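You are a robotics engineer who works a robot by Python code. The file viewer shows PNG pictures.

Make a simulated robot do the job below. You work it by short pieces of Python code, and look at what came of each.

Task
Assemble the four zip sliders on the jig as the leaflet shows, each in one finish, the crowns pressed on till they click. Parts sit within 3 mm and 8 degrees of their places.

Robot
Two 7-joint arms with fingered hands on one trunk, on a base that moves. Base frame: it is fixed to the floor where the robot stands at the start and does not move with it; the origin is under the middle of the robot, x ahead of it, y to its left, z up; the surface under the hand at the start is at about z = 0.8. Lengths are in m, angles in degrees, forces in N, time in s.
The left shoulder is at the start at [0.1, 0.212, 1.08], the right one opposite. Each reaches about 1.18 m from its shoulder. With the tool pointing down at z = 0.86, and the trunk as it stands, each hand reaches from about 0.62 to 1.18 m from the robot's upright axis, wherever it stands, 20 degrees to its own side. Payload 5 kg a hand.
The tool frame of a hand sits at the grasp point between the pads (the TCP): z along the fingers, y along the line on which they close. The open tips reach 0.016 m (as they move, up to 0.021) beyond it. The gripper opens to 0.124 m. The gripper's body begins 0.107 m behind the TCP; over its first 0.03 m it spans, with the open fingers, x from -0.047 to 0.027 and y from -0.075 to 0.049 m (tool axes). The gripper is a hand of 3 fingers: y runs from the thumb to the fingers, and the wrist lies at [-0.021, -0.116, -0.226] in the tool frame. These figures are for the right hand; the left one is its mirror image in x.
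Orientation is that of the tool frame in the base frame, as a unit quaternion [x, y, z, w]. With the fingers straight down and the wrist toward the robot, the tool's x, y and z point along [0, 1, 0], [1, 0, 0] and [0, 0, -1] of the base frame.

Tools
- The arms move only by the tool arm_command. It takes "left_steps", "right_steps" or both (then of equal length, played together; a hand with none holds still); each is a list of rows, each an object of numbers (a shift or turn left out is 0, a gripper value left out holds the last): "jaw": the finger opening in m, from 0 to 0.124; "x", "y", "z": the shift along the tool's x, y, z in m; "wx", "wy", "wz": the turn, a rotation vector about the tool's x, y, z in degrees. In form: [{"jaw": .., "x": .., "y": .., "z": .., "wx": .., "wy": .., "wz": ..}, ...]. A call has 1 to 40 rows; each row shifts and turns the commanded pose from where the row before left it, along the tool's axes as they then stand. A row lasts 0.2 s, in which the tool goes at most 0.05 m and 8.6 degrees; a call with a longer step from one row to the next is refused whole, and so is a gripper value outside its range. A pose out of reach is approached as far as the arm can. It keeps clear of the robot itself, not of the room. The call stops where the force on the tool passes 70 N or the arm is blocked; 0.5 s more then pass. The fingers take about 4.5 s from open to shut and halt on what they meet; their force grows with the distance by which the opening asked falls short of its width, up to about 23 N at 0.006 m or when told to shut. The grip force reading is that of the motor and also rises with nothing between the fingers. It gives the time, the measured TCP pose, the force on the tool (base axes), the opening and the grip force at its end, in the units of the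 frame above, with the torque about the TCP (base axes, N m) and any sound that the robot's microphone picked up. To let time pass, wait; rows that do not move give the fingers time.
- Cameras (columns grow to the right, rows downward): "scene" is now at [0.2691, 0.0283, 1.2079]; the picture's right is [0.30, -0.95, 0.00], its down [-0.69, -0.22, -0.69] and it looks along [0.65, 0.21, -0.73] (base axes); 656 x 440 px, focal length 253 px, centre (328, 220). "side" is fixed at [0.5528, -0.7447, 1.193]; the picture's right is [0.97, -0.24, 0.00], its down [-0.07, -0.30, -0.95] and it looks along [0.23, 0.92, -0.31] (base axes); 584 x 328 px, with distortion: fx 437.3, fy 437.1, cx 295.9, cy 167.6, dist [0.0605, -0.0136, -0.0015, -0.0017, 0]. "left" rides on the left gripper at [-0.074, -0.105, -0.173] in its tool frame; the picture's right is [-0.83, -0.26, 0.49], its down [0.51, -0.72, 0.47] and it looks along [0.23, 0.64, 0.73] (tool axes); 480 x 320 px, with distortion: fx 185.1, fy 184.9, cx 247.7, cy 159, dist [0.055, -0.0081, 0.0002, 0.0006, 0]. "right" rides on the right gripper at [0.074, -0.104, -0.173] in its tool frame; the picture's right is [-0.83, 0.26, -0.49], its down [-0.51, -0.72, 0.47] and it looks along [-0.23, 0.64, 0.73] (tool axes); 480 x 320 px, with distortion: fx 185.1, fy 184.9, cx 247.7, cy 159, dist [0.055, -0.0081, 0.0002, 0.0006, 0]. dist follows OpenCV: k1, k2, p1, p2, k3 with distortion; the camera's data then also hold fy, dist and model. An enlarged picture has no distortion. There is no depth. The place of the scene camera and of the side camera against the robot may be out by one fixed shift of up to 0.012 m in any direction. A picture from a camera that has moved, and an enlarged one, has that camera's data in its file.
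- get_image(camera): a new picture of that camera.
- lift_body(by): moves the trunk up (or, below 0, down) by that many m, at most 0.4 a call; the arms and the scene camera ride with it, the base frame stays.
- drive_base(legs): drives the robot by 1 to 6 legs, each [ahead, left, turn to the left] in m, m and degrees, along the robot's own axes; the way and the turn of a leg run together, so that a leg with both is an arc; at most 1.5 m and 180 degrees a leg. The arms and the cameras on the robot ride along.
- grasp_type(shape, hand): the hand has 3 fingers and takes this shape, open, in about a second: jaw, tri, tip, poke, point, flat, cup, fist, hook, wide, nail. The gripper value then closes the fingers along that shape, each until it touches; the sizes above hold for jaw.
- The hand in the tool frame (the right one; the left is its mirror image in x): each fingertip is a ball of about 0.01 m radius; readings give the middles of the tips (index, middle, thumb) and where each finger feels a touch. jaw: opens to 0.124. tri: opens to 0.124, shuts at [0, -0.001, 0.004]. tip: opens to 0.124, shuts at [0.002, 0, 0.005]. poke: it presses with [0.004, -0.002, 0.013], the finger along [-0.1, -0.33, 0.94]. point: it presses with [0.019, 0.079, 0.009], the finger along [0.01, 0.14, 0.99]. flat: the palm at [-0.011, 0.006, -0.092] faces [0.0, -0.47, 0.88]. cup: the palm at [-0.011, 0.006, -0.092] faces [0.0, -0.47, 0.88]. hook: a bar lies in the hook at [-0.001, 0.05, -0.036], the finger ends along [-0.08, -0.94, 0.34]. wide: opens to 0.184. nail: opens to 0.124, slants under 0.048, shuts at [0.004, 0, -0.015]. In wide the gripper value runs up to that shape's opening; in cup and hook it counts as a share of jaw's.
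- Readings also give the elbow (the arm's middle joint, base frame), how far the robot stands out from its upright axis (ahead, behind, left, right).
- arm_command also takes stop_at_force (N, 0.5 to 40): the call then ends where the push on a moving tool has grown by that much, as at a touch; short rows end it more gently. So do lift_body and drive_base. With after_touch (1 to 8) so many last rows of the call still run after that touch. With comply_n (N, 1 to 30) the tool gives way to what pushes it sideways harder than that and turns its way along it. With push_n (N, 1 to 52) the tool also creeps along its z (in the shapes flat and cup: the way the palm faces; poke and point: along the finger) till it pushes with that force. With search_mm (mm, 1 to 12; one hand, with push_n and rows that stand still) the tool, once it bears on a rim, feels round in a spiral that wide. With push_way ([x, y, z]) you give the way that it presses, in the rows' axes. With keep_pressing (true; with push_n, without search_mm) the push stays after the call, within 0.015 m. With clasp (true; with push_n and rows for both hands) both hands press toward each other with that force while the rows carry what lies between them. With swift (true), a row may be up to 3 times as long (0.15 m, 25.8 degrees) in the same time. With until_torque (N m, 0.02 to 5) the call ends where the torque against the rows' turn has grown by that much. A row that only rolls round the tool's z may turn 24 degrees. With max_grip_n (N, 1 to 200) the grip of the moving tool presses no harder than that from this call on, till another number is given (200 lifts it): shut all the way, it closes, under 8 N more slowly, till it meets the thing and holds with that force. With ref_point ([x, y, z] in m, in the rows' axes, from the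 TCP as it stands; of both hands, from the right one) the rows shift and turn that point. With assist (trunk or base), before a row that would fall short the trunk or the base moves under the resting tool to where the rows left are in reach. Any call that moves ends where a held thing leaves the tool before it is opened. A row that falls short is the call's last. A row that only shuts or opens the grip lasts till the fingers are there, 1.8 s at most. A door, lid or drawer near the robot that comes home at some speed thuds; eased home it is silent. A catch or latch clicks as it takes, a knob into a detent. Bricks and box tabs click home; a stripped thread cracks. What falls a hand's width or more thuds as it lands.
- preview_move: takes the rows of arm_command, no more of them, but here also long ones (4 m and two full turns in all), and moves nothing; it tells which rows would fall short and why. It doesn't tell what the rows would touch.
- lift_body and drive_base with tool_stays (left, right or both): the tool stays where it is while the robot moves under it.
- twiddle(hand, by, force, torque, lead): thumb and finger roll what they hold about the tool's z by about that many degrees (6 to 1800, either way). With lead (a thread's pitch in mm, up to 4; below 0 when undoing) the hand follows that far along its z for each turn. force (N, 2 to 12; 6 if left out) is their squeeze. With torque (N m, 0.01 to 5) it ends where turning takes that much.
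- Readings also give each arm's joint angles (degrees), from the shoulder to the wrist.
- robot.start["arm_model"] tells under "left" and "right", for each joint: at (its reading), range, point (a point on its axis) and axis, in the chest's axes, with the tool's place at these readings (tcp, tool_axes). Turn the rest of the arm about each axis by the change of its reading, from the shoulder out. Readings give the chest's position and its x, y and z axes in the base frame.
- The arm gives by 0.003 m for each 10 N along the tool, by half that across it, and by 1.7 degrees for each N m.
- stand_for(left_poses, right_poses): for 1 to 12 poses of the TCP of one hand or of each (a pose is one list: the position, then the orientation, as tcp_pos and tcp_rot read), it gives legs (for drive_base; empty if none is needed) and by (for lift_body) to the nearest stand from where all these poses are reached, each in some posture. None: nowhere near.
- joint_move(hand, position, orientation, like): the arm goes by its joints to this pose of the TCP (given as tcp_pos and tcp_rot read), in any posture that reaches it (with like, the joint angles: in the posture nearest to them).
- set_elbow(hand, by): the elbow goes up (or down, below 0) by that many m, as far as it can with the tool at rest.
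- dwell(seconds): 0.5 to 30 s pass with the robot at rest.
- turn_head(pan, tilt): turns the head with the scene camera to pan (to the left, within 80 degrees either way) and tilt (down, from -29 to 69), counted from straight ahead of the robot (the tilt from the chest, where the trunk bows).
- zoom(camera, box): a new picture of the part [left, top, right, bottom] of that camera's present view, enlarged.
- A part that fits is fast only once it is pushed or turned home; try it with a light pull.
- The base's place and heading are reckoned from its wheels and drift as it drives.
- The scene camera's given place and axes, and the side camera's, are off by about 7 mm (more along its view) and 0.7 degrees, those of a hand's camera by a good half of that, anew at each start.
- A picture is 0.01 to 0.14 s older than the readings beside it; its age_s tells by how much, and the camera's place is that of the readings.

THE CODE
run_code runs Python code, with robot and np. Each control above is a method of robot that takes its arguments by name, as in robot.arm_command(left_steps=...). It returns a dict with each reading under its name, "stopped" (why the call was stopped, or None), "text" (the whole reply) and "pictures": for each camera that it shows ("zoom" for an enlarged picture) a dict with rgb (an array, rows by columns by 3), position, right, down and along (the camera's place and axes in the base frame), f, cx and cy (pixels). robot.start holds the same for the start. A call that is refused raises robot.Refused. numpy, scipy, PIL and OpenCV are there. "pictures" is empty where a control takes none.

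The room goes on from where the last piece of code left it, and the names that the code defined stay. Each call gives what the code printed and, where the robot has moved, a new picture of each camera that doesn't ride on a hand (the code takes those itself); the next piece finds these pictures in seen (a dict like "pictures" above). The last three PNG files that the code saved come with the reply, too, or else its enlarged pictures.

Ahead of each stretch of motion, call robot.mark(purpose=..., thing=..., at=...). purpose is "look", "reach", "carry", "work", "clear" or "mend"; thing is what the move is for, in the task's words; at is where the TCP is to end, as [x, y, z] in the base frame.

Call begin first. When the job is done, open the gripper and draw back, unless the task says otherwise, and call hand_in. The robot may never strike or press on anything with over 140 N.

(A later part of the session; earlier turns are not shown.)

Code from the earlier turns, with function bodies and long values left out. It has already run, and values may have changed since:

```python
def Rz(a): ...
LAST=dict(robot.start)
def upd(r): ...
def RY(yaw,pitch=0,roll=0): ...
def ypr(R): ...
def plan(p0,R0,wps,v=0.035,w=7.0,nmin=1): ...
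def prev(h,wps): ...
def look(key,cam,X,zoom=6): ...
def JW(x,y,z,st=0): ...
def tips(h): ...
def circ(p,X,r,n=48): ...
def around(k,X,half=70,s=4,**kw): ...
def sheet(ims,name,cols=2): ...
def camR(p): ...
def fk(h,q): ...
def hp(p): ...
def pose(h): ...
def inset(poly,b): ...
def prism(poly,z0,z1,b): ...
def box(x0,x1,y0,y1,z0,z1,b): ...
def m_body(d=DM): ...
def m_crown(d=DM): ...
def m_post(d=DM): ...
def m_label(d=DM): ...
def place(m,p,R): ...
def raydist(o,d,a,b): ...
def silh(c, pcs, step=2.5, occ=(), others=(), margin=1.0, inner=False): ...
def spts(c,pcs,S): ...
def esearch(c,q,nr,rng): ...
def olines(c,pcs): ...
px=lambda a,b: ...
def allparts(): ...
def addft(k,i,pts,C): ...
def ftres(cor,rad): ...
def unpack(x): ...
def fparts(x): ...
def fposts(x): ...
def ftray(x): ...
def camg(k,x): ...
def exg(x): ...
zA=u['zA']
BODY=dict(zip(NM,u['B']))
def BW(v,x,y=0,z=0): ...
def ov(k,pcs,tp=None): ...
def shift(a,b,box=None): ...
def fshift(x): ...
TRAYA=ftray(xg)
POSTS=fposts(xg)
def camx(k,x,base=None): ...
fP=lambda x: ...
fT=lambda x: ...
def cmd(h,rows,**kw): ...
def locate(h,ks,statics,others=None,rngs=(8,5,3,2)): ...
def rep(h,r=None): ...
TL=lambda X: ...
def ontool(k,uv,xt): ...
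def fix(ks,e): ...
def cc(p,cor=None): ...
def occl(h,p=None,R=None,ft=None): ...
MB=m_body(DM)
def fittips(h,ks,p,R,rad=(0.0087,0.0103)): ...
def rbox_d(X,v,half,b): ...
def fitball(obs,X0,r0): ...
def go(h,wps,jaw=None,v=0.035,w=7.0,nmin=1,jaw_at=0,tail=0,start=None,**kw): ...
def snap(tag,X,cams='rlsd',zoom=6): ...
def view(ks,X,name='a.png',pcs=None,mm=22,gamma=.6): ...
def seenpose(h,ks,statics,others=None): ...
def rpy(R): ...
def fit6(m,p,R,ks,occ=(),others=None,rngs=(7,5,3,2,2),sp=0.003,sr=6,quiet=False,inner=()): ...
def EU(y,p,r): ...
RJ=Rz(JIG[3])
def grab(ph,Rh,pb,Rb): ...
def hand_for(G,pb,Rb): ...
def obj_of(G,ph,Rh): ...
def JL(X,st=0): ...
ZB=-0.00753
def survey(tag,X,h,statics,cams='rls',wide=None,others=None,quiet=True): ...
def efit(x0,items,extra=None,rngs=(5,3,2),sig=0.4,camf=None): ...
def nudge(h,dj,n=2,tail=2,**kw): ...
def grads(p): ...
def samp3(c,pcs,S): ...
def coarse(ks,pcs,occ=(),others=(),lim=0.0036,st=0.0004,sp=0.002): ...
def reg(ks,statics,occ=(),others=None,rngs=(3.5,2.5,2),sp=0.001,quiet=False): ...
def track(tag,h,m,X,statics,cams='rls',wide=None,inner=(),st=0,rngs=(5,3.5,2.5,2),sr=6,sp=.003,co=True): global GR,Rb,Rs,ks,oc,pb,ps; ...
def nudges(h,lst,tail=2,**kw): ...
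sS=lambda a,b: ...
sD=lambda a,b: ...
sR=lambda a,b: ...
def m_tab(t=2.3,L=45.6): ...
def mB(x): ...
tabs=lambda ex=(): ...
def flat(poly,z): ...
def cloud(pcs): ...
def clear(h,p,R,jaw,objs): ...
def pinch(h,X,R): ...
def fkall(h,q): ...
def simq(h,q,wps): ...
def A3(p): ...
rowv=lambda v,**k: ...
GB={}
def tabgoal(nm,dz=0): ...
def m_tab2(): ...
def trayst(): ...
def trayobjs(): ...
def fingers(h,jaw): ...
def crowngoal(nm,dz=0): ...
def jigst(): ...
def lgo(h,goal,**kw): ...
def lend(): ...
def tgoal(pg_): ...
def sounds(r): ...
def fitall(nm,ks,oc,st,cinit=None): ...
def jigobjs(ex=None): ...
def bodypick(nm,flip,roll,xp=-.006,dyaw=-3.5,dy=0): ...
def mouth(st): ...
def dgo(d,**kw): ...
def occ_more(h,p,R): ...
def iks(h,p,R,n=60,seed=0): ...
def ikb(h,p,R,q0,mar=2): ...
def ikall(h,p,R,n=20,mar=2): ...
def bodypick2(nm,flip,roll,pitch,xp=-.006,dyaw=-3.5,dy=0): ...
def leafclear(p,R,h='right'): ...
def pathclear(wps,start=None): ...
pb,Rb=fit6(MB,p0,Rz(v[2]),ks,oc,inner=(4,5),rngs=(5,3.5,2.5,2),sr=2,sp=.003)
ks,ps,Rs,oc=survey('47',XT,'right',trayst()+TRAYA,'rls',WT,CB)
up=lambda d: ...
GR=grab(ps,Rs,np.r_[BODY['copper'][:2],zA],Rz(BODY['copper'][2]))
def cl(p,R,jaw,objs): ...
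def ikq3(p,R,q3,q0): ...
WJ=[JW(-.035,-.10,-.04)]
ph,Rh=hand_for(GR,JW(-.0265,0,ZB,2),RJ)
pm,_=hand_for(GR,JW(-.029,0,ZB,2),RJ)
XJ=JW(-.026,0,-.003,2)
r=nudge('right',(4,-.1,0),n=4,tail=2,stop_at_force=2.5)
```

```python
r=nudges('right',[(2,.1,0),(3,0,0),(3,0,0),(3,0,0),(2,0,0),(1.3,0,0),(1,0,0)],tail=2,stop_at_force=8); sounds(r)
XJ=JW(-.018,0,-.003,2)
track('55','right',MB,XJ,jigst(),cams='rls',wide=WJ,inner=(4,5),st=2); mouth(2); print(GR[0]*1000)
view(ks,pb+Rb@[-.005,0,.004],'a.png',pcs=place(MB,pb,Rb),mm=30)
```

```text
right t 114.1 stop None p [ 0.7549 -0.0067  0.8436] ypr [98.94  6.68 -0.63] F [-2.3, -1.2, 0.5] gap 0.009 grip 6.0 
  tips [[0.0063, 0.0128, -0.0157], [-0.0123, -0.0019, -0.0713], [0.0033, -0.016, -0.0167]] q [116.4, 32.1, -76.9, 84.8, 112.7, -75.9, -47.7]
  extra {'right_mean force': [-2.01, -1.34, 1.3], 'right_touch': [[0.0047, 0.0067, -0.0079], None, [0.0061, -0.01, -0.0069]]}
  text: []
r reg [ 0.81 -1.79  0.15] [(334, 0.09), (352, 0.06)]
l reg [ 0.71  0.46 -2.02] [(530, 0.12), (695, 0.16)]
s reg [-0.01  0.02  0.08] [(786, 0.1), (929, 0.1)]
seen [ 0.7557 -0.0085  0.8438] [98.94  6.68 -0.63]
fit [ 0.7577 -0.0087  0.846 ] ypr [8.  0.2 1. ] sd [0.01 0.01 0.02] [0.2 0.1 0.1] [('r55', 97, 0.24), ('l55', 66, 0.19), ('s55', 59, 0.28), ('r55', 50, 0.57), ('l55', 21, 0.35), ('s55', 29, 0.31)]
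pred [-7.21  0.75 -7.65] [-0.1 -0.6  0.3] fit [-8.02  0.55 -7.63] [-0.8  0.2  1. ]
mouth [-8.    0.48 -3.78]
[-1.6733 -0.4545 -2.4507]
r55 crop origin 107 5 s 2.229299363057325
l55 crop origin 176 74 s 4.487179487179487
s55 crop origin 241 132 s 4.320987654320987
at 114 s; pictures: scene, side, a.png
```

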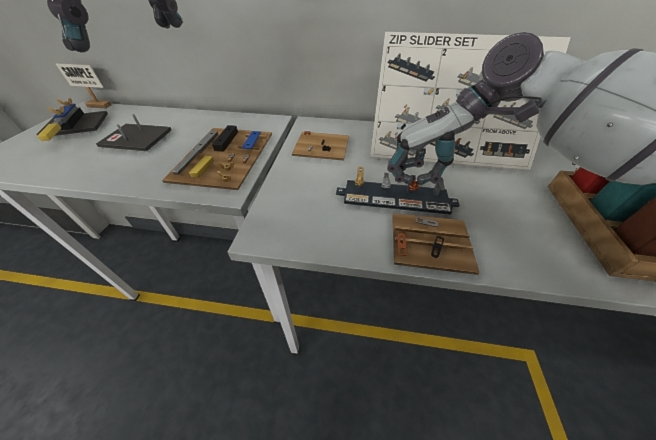

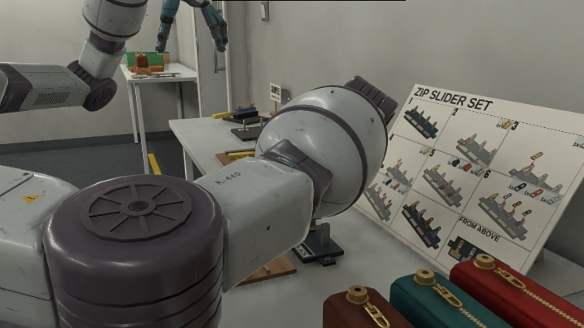

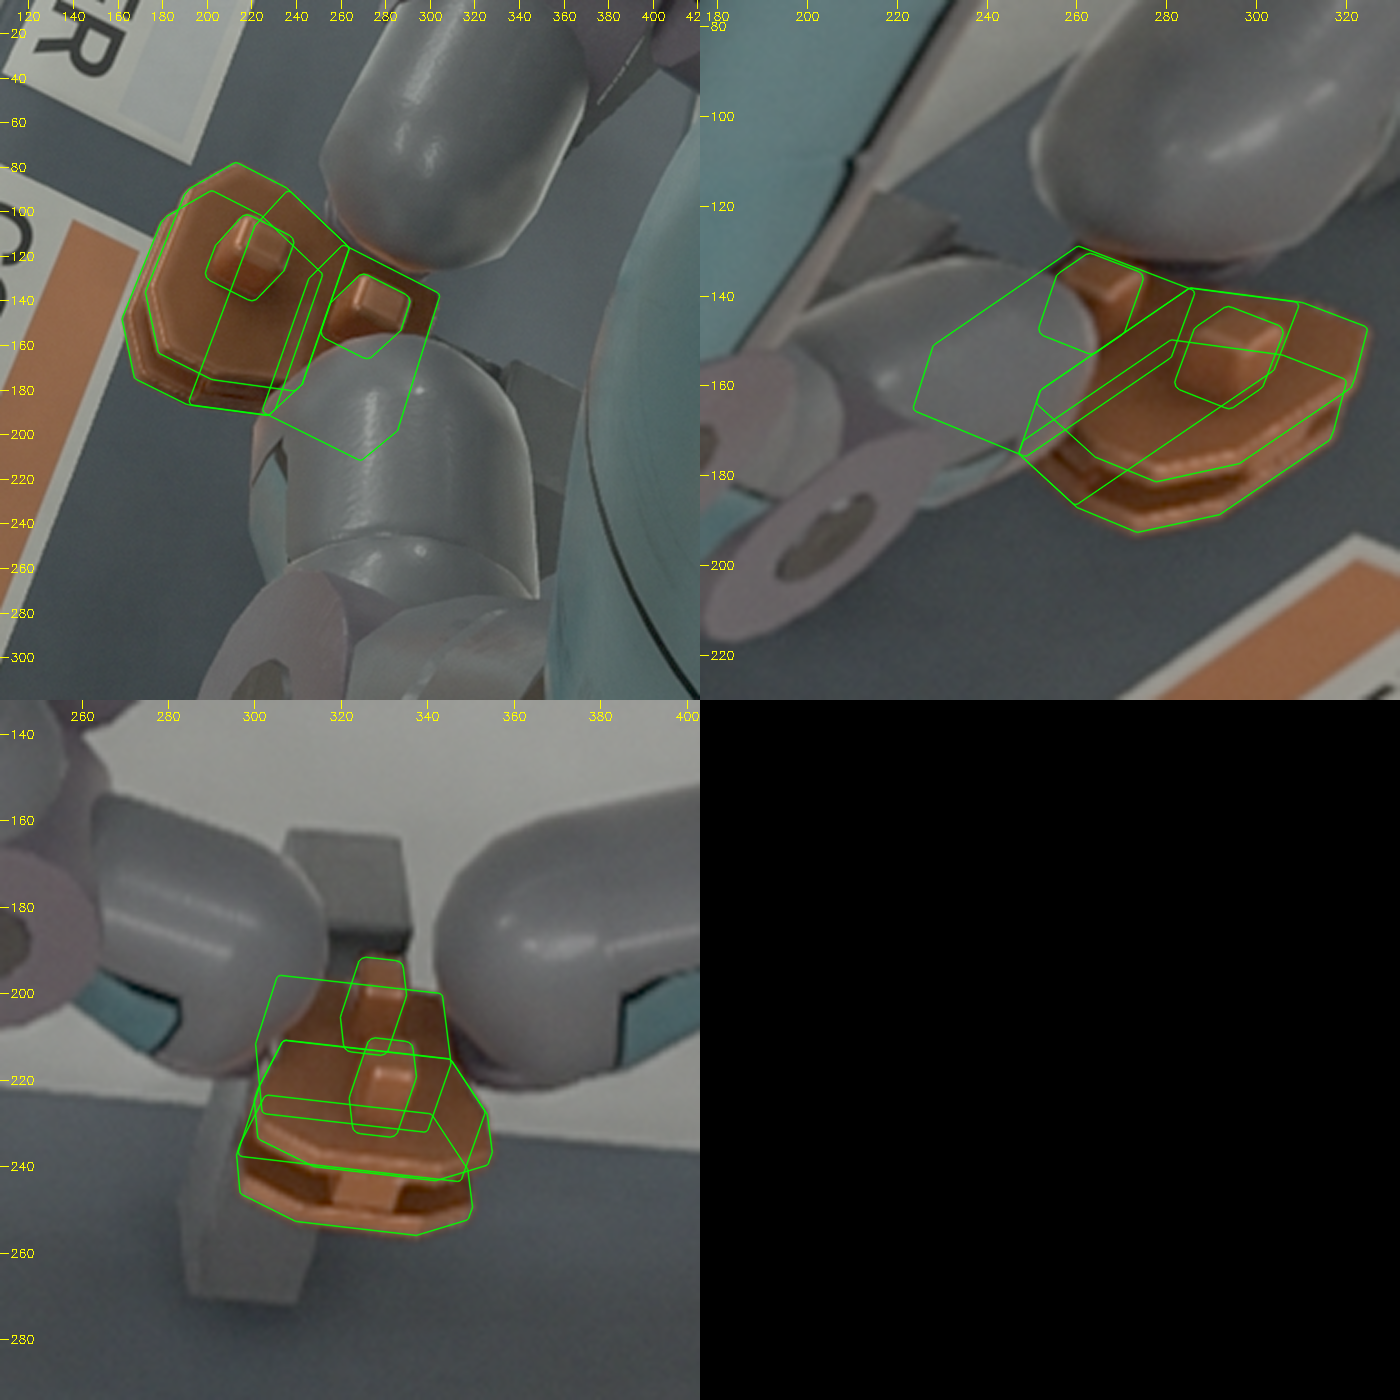

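```python
GB['copper']=(pb,Rb)
print(cl(ps,Rs,.020,jigobjs()))
pk,Rk=bodypick2('black',False,0,0,-.0075,0); print(pk,ypr(Rk),cl(pk,Rk,.020,trayobjs()))
wps=[(ps+[0,0,.012],Rs),(ps+[0,0,.03],Rs),(np.array([.79,.09,.90]),RY(55,3,0)),(np.array([.87,.205,.875]),RY(5,0,0)),(pk+[0,0,.025],Rk)]
print(pathclear(wps)); prev('right',wps+[(pk,Rk)])
q=simq('right',LAST['right_joint angles'],wps+[(pk,Rk)])[-1]; print(q.round(0))
ph,Rh=hand_for(GR,JW(-.008,0,ZB,3),RJ)
q=simq('right',q,[(np.array([.87,.205,.875]),RY(5,0,0)),(np.array([.76,.06,.90]),RY(55,3,0)),(ph,Rh)])[-1]; print(q.round(0),ikq3(ph,Rh,q[2],q))
def armclear(q):
    pts=fkall('right',q)[2]; S=np.array([pts[3]+t*(pts[5]-pts[3]) for t in np.linspace(0,1,30)])
    return round(np.linalg.norm(np.maximum(0,np.maximum([.65,-.7,.8]-S,S-[.95,-.35,.945])),axis=1).min(),3)
a=robot.get_image(camera='side')['pictures']['side']; b=robot.get_image(camera='left')['pictures']['left']
from PIL import Image
Image.fromarray(b['rgb']).resize((1440,960)).save('a.png')
```

```text
{'copperB:t1': 4.8}
[0.8916 0.2276 0.8033] [-4.0748  0.      0.    ] {'blackB:i1': 4.0, 'blackB:t1': 3.1}
55
every row is in reach
right fingertips at the last pose, as now bent (base frame): [[0.907, 0.232, 0.817], [0.89, 0.215, 0.873], [0.877, 0.231, 0.819]]
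[126.   0. -97.  69.  56. -74.  79.]
[118.  37. -79.  84. 116. -78. -53.] (array([118.,  37., -79.,  84., 116., -78., -53.]), array([ 0.502, -0.468,  1.031]), np.float64(0.102))
at 114 s; pictures: scene, side, a.png
```

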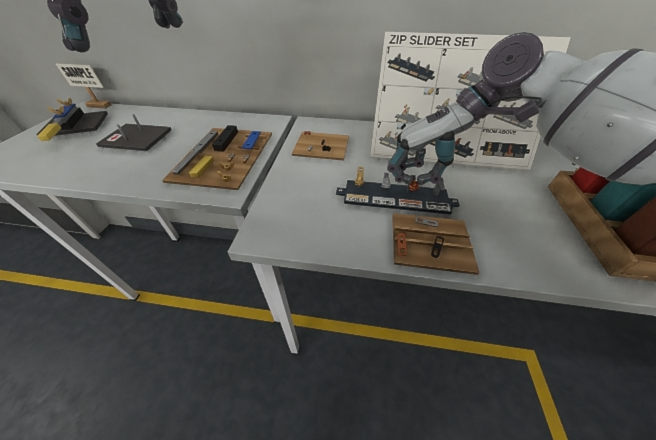

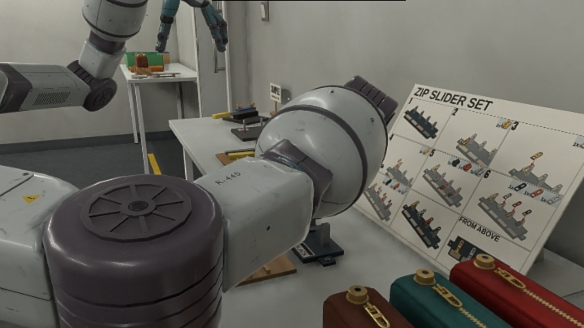

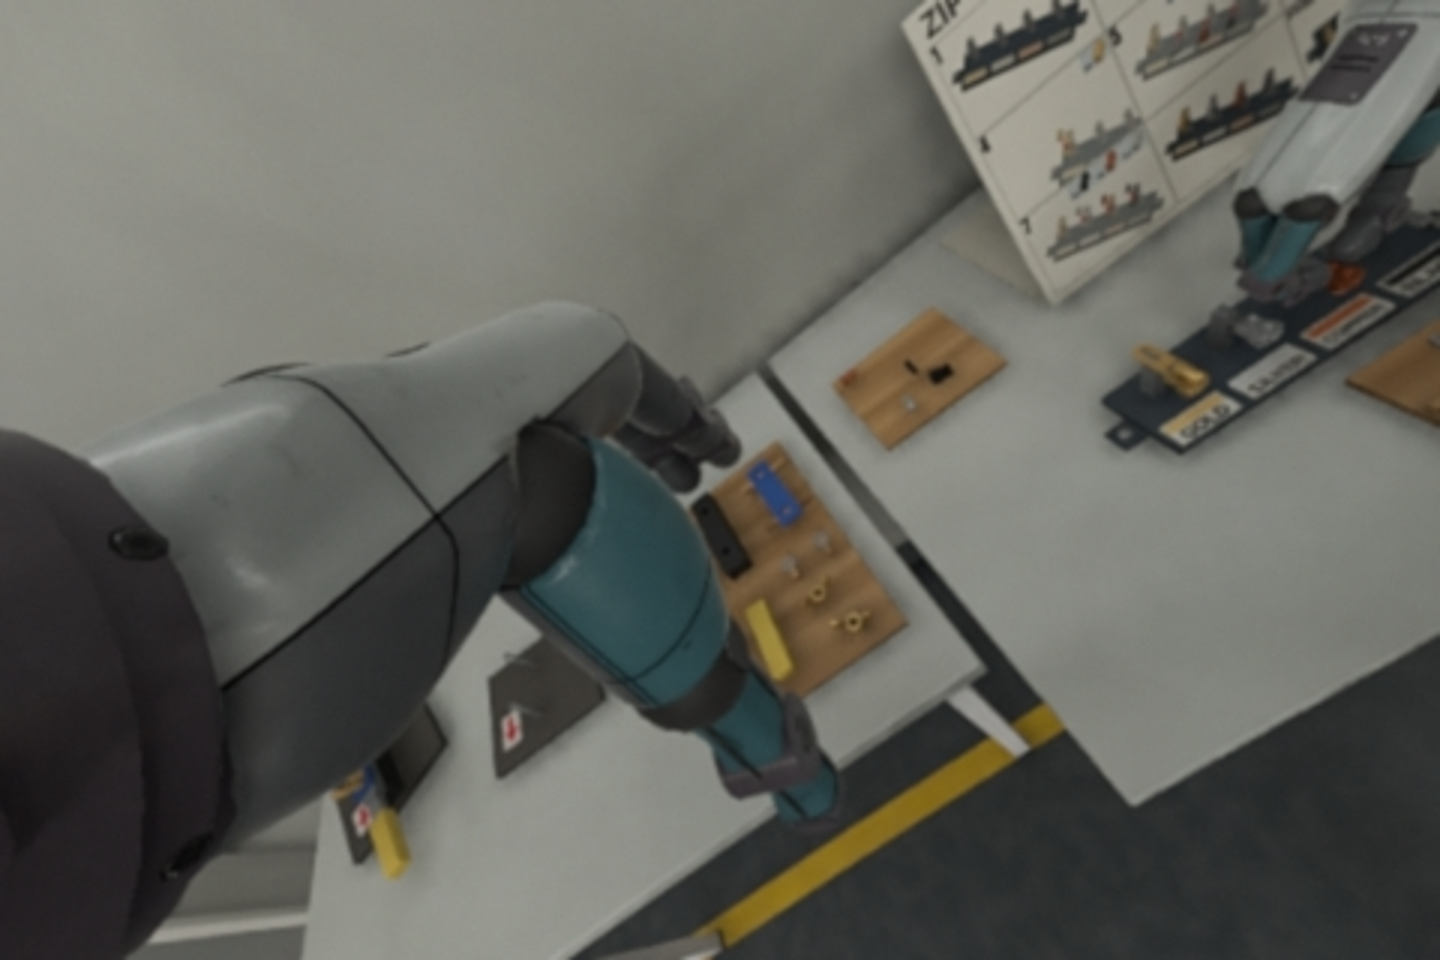

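```python
robot.mark(purpose='clear',thing='copper slider body',at=A3(ps+[0,0,.022]))
r=cmd('right',[{'jaw':.020},up(.004),up(.008),up(.010)]); sounds(r)
ps=ps+[0,0,.022]
assert r['stopped'] is None and 'right_touch' not in r
robot.mark(purpose='reach',thing='black slider body',at=A3(pk))
wps=[(ps+[.003,.008,.015],Rs),(np.array([.79,.09,.90]),RY(55,3,0)),(np.array([.87,.205,.87]),RY(5,0,0)),(pk+[0,0,.025],Rk)]
r=lgo('right',wps,v=.035,w=7,tail=1); sounds(r)
XT=BW(BODY['black'],-.01,0,.004); WT=[np.array([.90,.27,.81]),np.array([.96,.30,.81])]
ks,ps,Rs,oc=survey('56',XT,'right',trayst()+TRAYA,'rls',WT); lend()
v=BODY['black']; pb,Rb=fit6(MB,np.r_[v[:2],zA],Rz(v[2]),ks,oc,rngs=(4,3,2,2),sr=2)
view(ks,XT,'a.png',pcs=trayst(),mm=35)
kj=[]
for c,cam in(('s','scene'),('l','left'),('d','side')):
    look(c+'j',cam,JW(-.018,0,-.003,2)); reg([c+'j'],POSTS,oc,jigst()[len(POSTS):],quiet=True); kj.append(c+'j')
fitall('copper',kj,oc,2); fitall('silver',kj,oc,1)
```

```text
right t 116.2 stop None p [ 0.7556 -0.0082  0.8666] ypr [98.85  6.6  -0.59] F [-0.6, -0.3, 0.1] gap 0.0198 grip 0.1 
  tips [[0.0053, 0.0195, -0.0146], [-0.0124, -0.0043, -0.0567], [0.0029, -0.0211, -0.0173]] q [118.2, 32.2, -76.8, 85.0, 113.9, -76.7, -46.9]
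  text: []
right t 120.2 stop None p [0.8901 0.2265 0.8274] ypr [-4.09 -0.13 -0.27] F [-0.2, 0.9, 0.5] gap 0.0198 grip 0.0 
  tips [[0.0053, 0.0195, -0.0146], [-0.0124, -0.0043, -0.0567], [0.0029, -0.0211, -0.0173]] q [127.9, 0.6, -96.2, 69.2, 57.1, -75.5, 78.8]
  text: []
r reg [-0.23 -0.6  -0.92] [(15, 0.07), (108, 0.08), (231, 0.05)]
l reg [0.72 0.27 1.79] [(263, 0.1), (270, 0.1), (213, 0.11)]
s reg [-1.24 -1.05  1.07] [(294, 0.13), (294, 0.15), (294, 0.16)]
seen [0.8898 0.2259 0.8264] [-4.09 -0.13 -0.27]
move err [-1.96 -1.39 -1.87] [-0.19 -0.24 -0.01] dq [  9.7 -31.6 -19.4 -15.8 -56.8   1.2 125.7]
fit [0.8905 0.2243 0.8091] ypr [-94.2   0.   -1.5] sd [0.04 0.02 0.07] [0.4 0.3 0.2] [('r56', 133, 0.15), ('l56', 22, 0.11), ('s56', 24, 0.23)]
r56 crop origin 81 0 s 2.1875
l56 crop origin 178 101 s 5.46875
s56 crop origin 251 148 s 4.794520547945205
copper body [-8.04  0.14 -7.66] [-0.9 -0.2  0.2] [(80, 0.15), (106, 0.27), (89, 0.21)]
silver body [-8.05  0.3  -7.59] [-0.7 -0.4 -0. ] [(78, 0.21), (100, 0.27), (85, 0.17)]
at 120 s; pictures: scene, side, a.png
```

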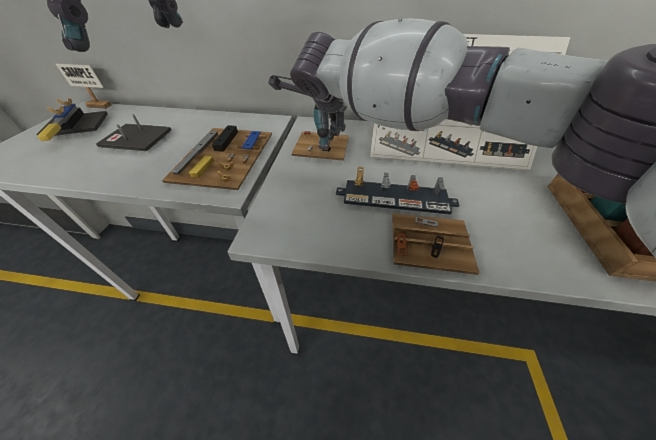

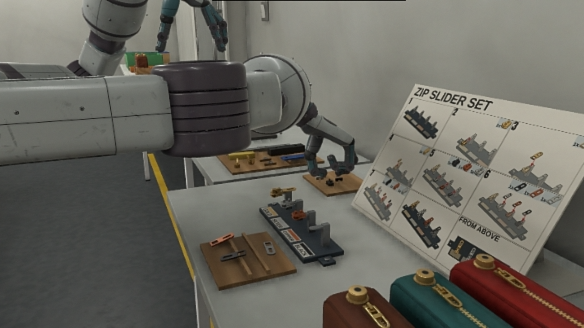

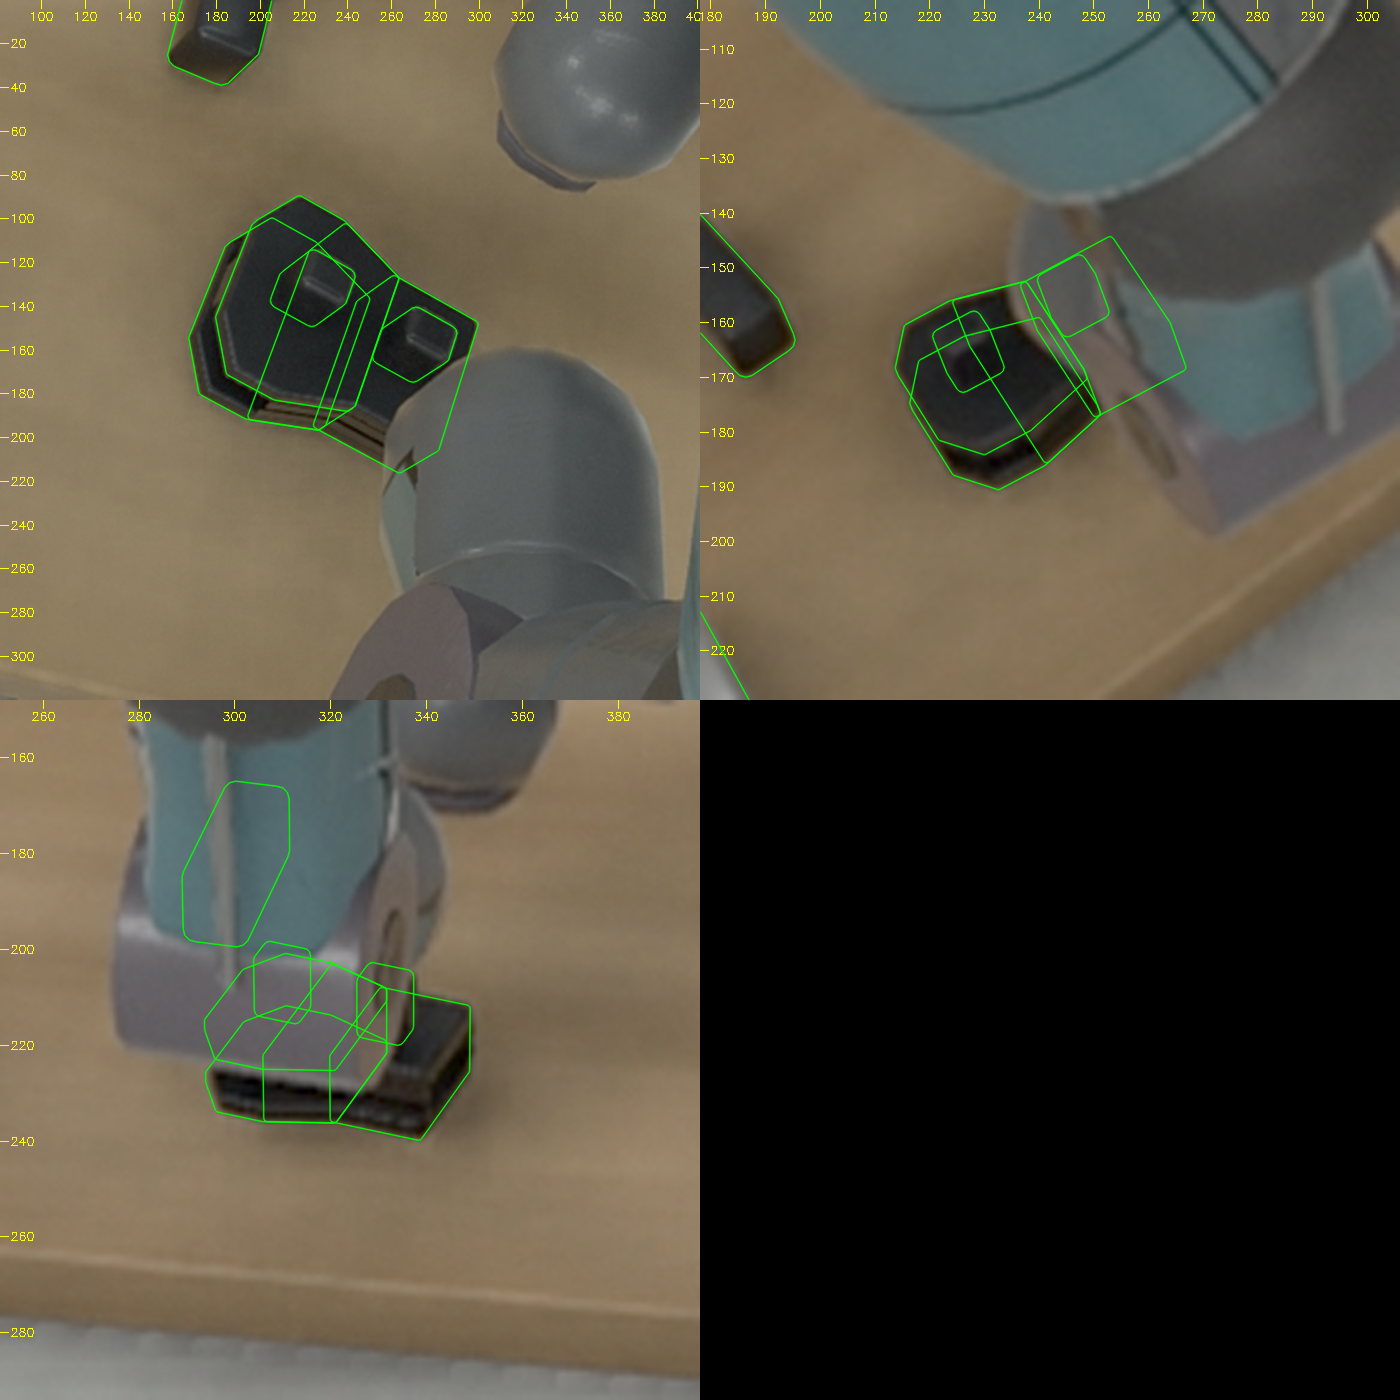

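```python
pg=pk+[0,0,.0018]
r=lgo('right',[(pg+[0,0,.014],Rk),(pg,Rk)],v=.008,tail=1,stop_at_force=4); sounds(r)
GB['black']=None; v=BODY['black']; KB=place(MB,np.r_[v[:2],zA],Rz(v[2]))
ks,ps,Rs,oc=survey('57',XT,'right',trayst()+TRAYA+KB,'rls',WT); lend()
GR=grab(ps,Rs,np.r_[v[:2],zA],Rz(v[2])); print(GR[0]*1000)
view(ks,XT,'a.png',pcs=KB+trayst(),mm=35)
```

```text
right t 121.7 stop None p [0.8932 0.2314 0.8062] ypr [-4.01  0.31 -0.07] F [0.2, 1.3, -0.1] gap 0.0198 grip 0.0 
  tips [[0.0053, 0.0195, -0.0146], [-0.0124, -0.0043, -0.0567], [0.0029, -0.0211, -0.0173]] q [126.8, 0.1, -97.2, 68.2, 56.7, -73.8, 79.4]
  text: []
r reg [-0.28 -1.99 -0.79] [(59, 0.07), (228, 0.05)]
l reg [0.43 0.8  1.13] [(258, 0.1), (257, 0.1), (197, 0.1)]
s reg [-1.12 -0.95  0.95] [(287, 0.14), (287, 0.11), (286, 0.12)]
seen [0.893  0.2294 0.8054] [-4.01  0.31 -0.07]
move err [1.66 1.59 0.32] [ 0.29 -0.13  0.06] dq [-1.1 -0.5 -1.  -1.  -0.4  1.7  0.6]
[-5.195  -2.0659 -3.7076]
r57 crop origin 72 0 s 2.1875
l57 crop origin 179 95 s 5.46875
s57 crop origin 252 146 s 4.794520547945205
at 122 s; pictures: scene, side, a.png
```

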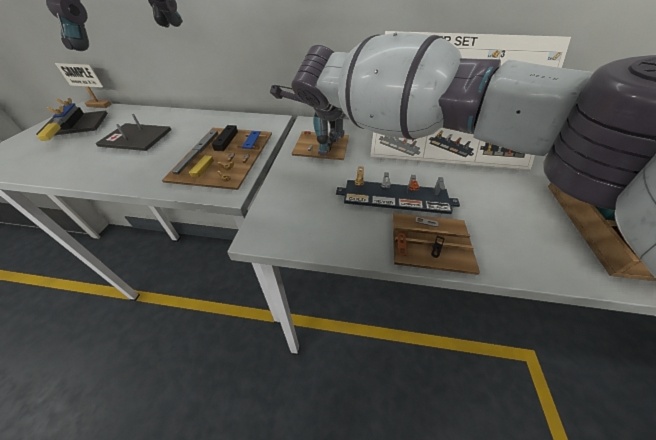

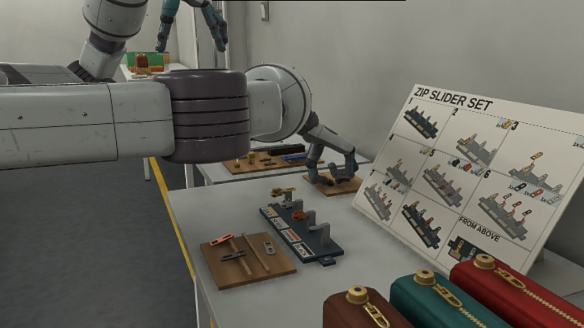

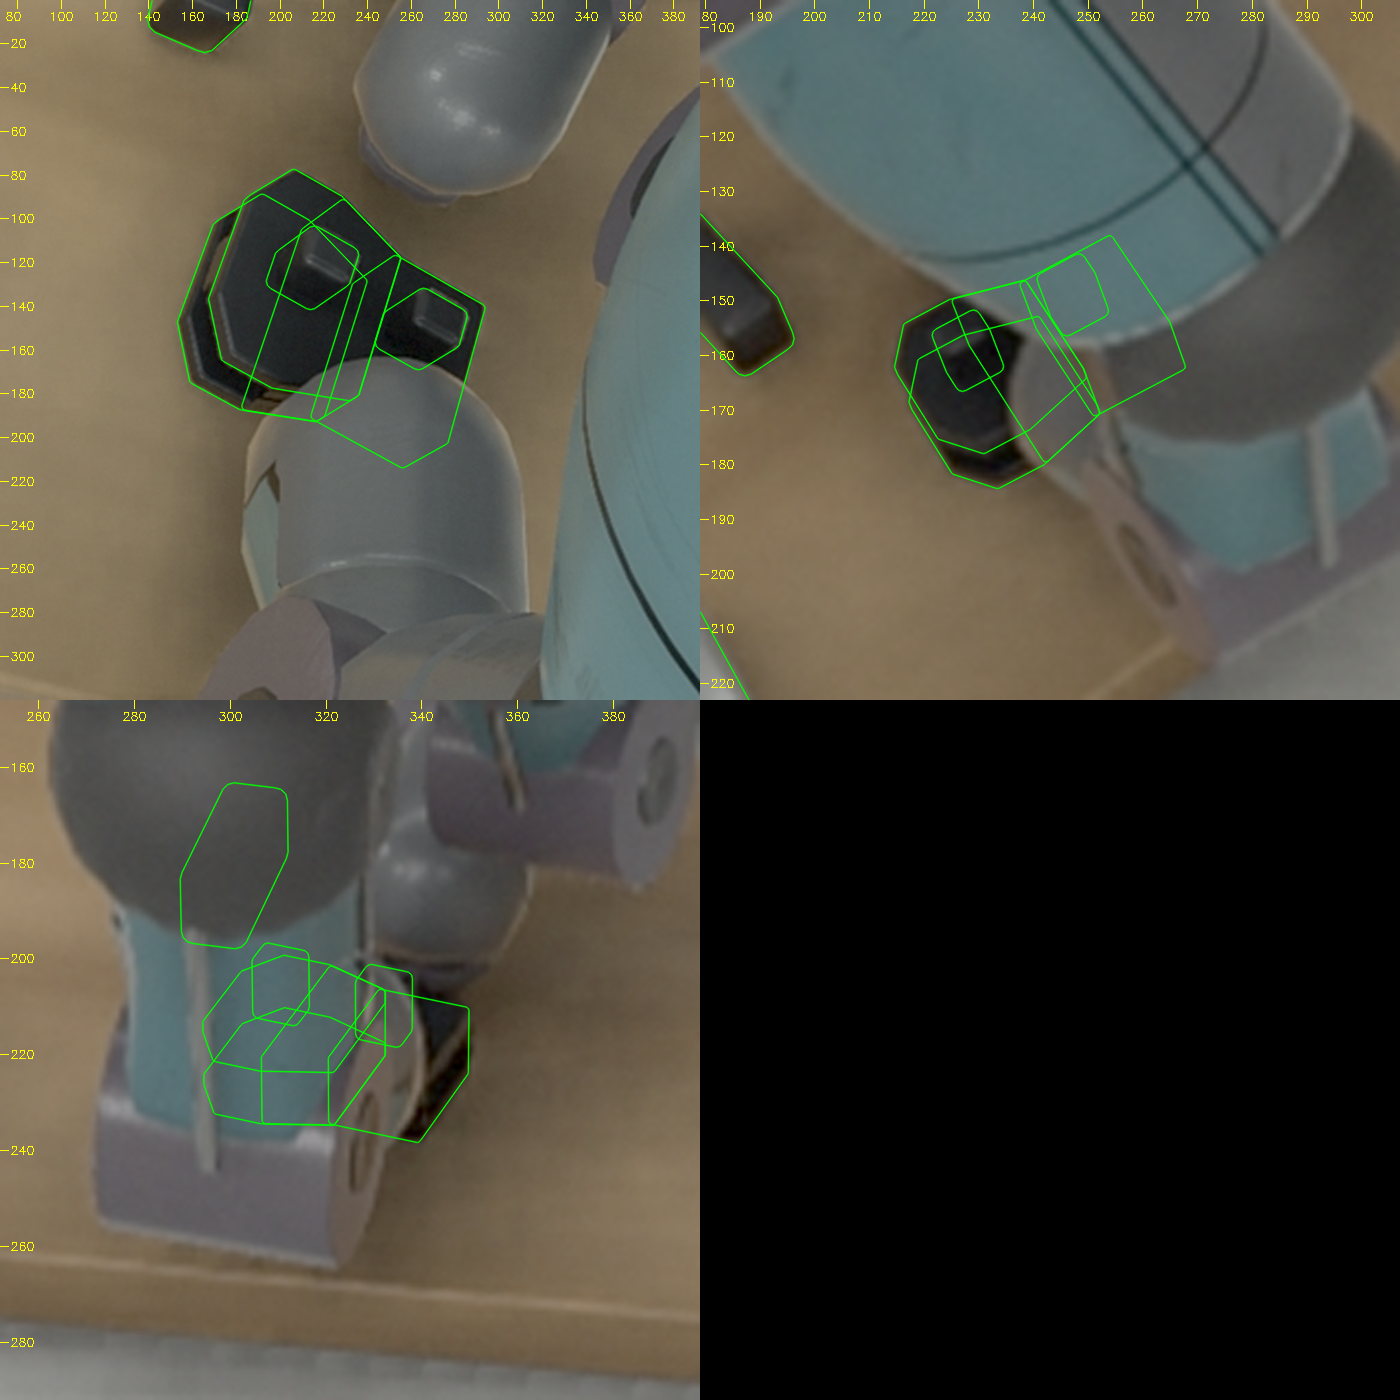

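```python
r=cmd('right',[{'x':-.0022,'y':-.0013,'z':.0003},{'jaw':0.0},{'x':0.0},{'x':0.0}],max_grip_n=6); sounds(r)
GR=(np.array([-.003,-.0005,-.0035]),GR[1])
assert r['stopped'] is None and .006<r['right_finger_gap']<.013
robot.mark(purpose='carry',thing='black slider body',at=A3(JW(-.033,0,-.010,3)))
r=cmd('right',[up(.003),up(.006),up(.008),up(.008)]); sounds(r)
track('58','right',MB,XT+[0,0,.022],trayst()+TRAYA,cams='rlsd',wide=WT,inner=(4,5))
print(GR[0]*1000,rpy(Rb))
view(ks,pb+Rb@[-.01,0,.004],'a.png',pcs=place(MB,pb,Rb)+trayst(),mm=35)
```

```text
right t 123.4 stop None p [0.8919 0.2292 0.8074] ypr [-3.95  0.1  -0.06] F [0.9, 0.8, 2.1] gap 0.01 grip 4.8 
  tips [[0.0061, 0.0139, -0.0155], [-0.0124, -0.0038, -0.067], [0.003, -0.0164, -0.0179]] q [126.9, 0.5, -97.2, 68.8, 56.6, -74.0, 79.6]
  extra {'right_mean force': [-0.13, -0.04, 1.53], 'right_touch': [[0.0043, 0.0074, -0.009], None, [0.0073, -0.0084, -0.0084]]}
  text: []
right t 124.6 stop None p [0.8909 0.2295 0.8309] ypr [-3.99  0.1   0.37] F [1.3, -0.1, -0.5] gap 0.0076 grip 5.5 
  tips [[0.0053, 0.0132, -0.0134], [-0.0116, -0.0033, -0.0697], [0.0027, -0.0158, -0.0159]] q [128.0, 0.5, -95.6, 68.7, 57.8, -75.6, 78.0]
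  extra {'right_touch': [[0.0045, 0.007, -0.0067], None, [0.0052, -0.0093, -0.0072]]}
  text: []
r reg [ 0.32 -1.77 -0.  ] [(102, 0.07), (226, 0.04)]
l reg [0.75 0.81 0.63] [(252, 0.05), (289, 0.05), (228, 0.06)]
s reg [-0.96 -0.98  0.9 ] [(308, 0.16), (307, 0.13), (308, 0.13)]
d reg [ 0.25 -0.2  -0.05] [(251, 0.07), (254, 0.07), (253, 0.08)]
seen [0.8912 0.2277 0.8309] [-3.99  0.1   0.37]
fit [0.8906 0.2263 0.8329] ypr [-92.3   0.8  -3.8] sd [0.03 0.02 0.04] [0.2 0.2 0.2] [('r58', 85, 0.11), ('l58', 19, 0.15), ('d58', 27, 0.18), ('r58', 56, 0.42), ('l58', 5, 0.61), ('d58', 14, 0.45)]
pred [158.86  91.03 -19.23] [-102.8   -0.2   -0.4] fit [159.16  92.5  -20.7 ] [-101.     0.8   -3.8]
[-1.4975 -0.5151 -2.0264] [-92.2545   0.8002  -3.7787]
r58 crop origin 66 0 s 2.1875
l58 crop origin 175 96 s 5.303030303030303
s58 crop origin 246 140 s 4.666666666666667
d58 crop origin 207 72 s 4.216867469879518
at 125 s; pictures: scene, side, a.png
```

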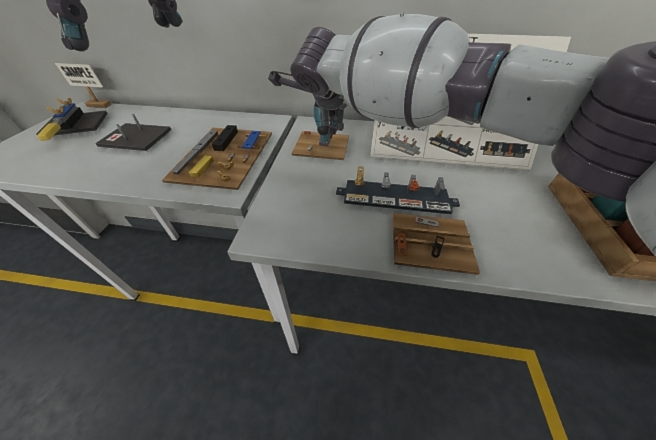

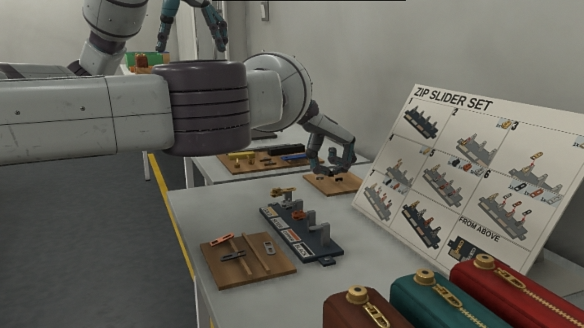

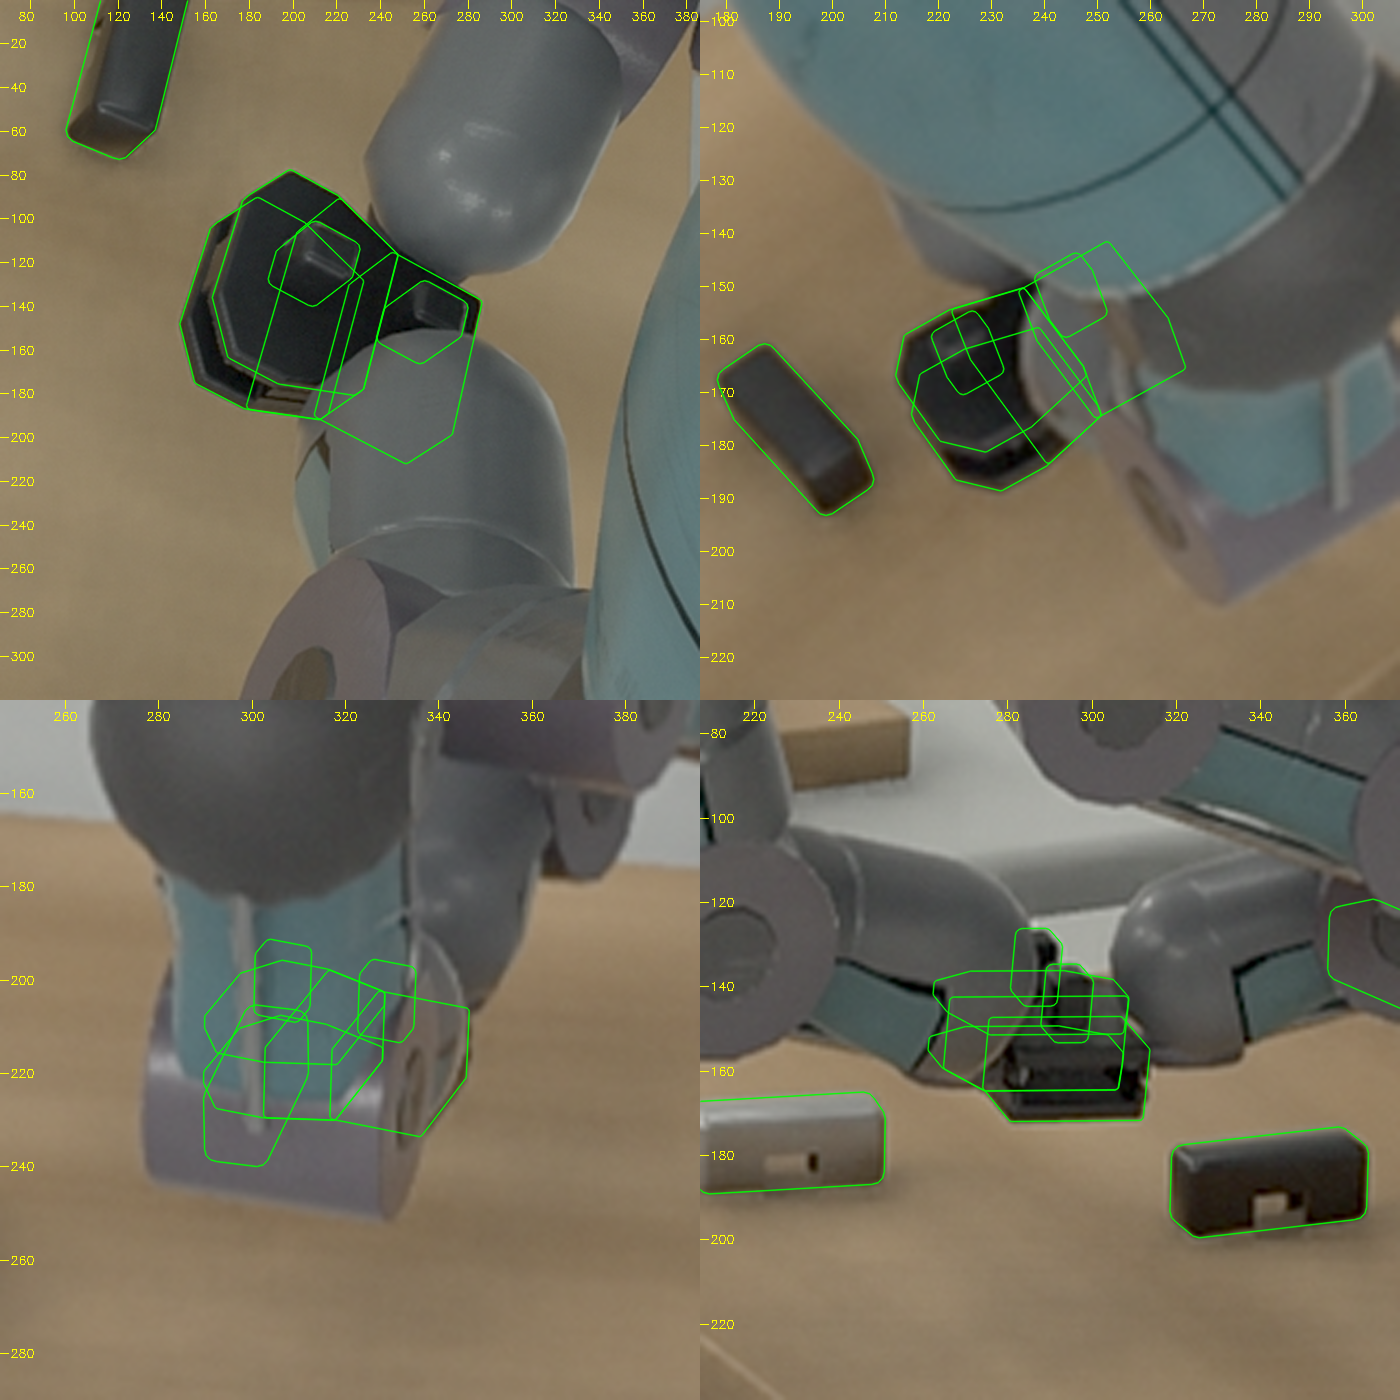

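```python
ph,Rh=hand_for(GR,JW(-.033,-.0003,ZB-.002,3),RJ); pe,_=hand_for(GR,JW(-.008,0,ZB,3),RJ)
print(ph,ypr(Rh),cl(ph,Rh,.009,jigobjs()),cl(pe,Rh,.009,jigobjs()),cl(pe,Rh,.021,jigobjs()))
wps=[(ps+[-.006,-.006,.025],Rs),(np.array([.78,.08,.905]),RY(45,0,-1)),(ph+RJ@[-.012,0,.035],RY(93,0,-3)),(ph+RJ@[-.006,0,.008],Rh),(ph,Rh)]
def pathobj(wps,jaw,objs):
    mn={}
    for a in plan(ps,Rs,wps,v=.006,w=3):
        for k,v in cl(*a,jaw,objs).items(): mn[k]=min(mn.get(k,9),v)
    return mn
mn=pathobj(wps,.009,jigobjs()); ac=min(armclear(q) for q in simq('right',LAST['right_joint angles'],wps))
print(pathclear(wps),mn,ac)
assert pathclear(wps)>20 and ac>.09 and all(v>3 for v in mn.values())
robot.mark(purpose='carry',thing='black slider body',at=A3(ph))
r=lgo('right',wps,v=.03,w=7,tail=1); sounds(r); print(LAST['right_elbow'])
XJ=JW(-.030,0,-.003,3); WJ=[JW(-.030,-.14,-.03)]
track('59','right',MB,XJ,jigst(),cams='rls',wide=WJ,inner=(4,5),st=3); mouth(3); lend(); print(GR[0]*1000)
view(ks,pb+Rb@[-.005,0,.004],'a.png',pcs=place(MB,pb,Rb)+POSTS[9:11],mm=30)
```

```text
[ 0.7407 -0.0722  0.8421] [97.017  -0.5888 -3.4299] {} {'post3:i1': 3.2, 'post3:t1': 3.1} {}
50 {} 0.104
right t 128.9 stop None p [ 0.7429 -0.0713  0.8425] ypr [97.1  -0.36 -3.45] F [0.1, -0.7, -0.1] gap 0.0075 grip 5.8 
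  tips [[0.0053, 0.0132, -0.0134], [-0.0115, -0.0033, -0.0703], [0.0027, -0.0158, -0.0159]] q [117.9, 43.2, -80.3, 94.3, 114.5, -67.1, -52.1]
  extra {'right_touch': [[0.0041, 0.0066, -0.0071], None, [0.0052, -0.0087, -0.0064]]}
  text: []
[0.4705, -0.5146, 1.0301]
r reg [-1.05 -2.1  -0.44] [(173, 0.08), (177, 0.05)]
l reg [0.92 0.62 0.08] [(354, 0.18), (748, 0.18)]
s reg [-0.15 -0.05  0.18] [(506, 0.08), (737, 0.08)]
seen [ 0.7418 -0.0734  0.8421] [97.1  -0.36 -3.45]
fit [ 0.7434 -0.0735  0.8434] ypr [ 8.9  0.4 -0.4] sd [0.02 0.02 0.03] [0.2 0.2 0.2] [('r59', 87, 0.19), ('s59', 57, 0.17), ('r59', 59, 0.5), ('s59', 27, 0.79)]
pred [-32.07  -1.69  -9.54] [0.1 0.2 0. ] fit [-31.99  -1.31 -10.26] [ 0.1  0.4 -0.4]
mouth [-31.96  -1.28  -6.41]
move err [ 0.92 -1.39 -0.01] [0.03 0.23 0.1 ] dq [ -10.1   42.7   15.3   25.6   56.7    8.5 -130.1]
[-1.564  -0.1772 -1.2874]
r59 crop origin 48 0 s 2.229299363057325
l59 crop origin 316 96 s 4.2682926829268295
s59 crop origin 246 157 s 4.166666666666667
at 129 s; pictures: scene, side, a.png
```

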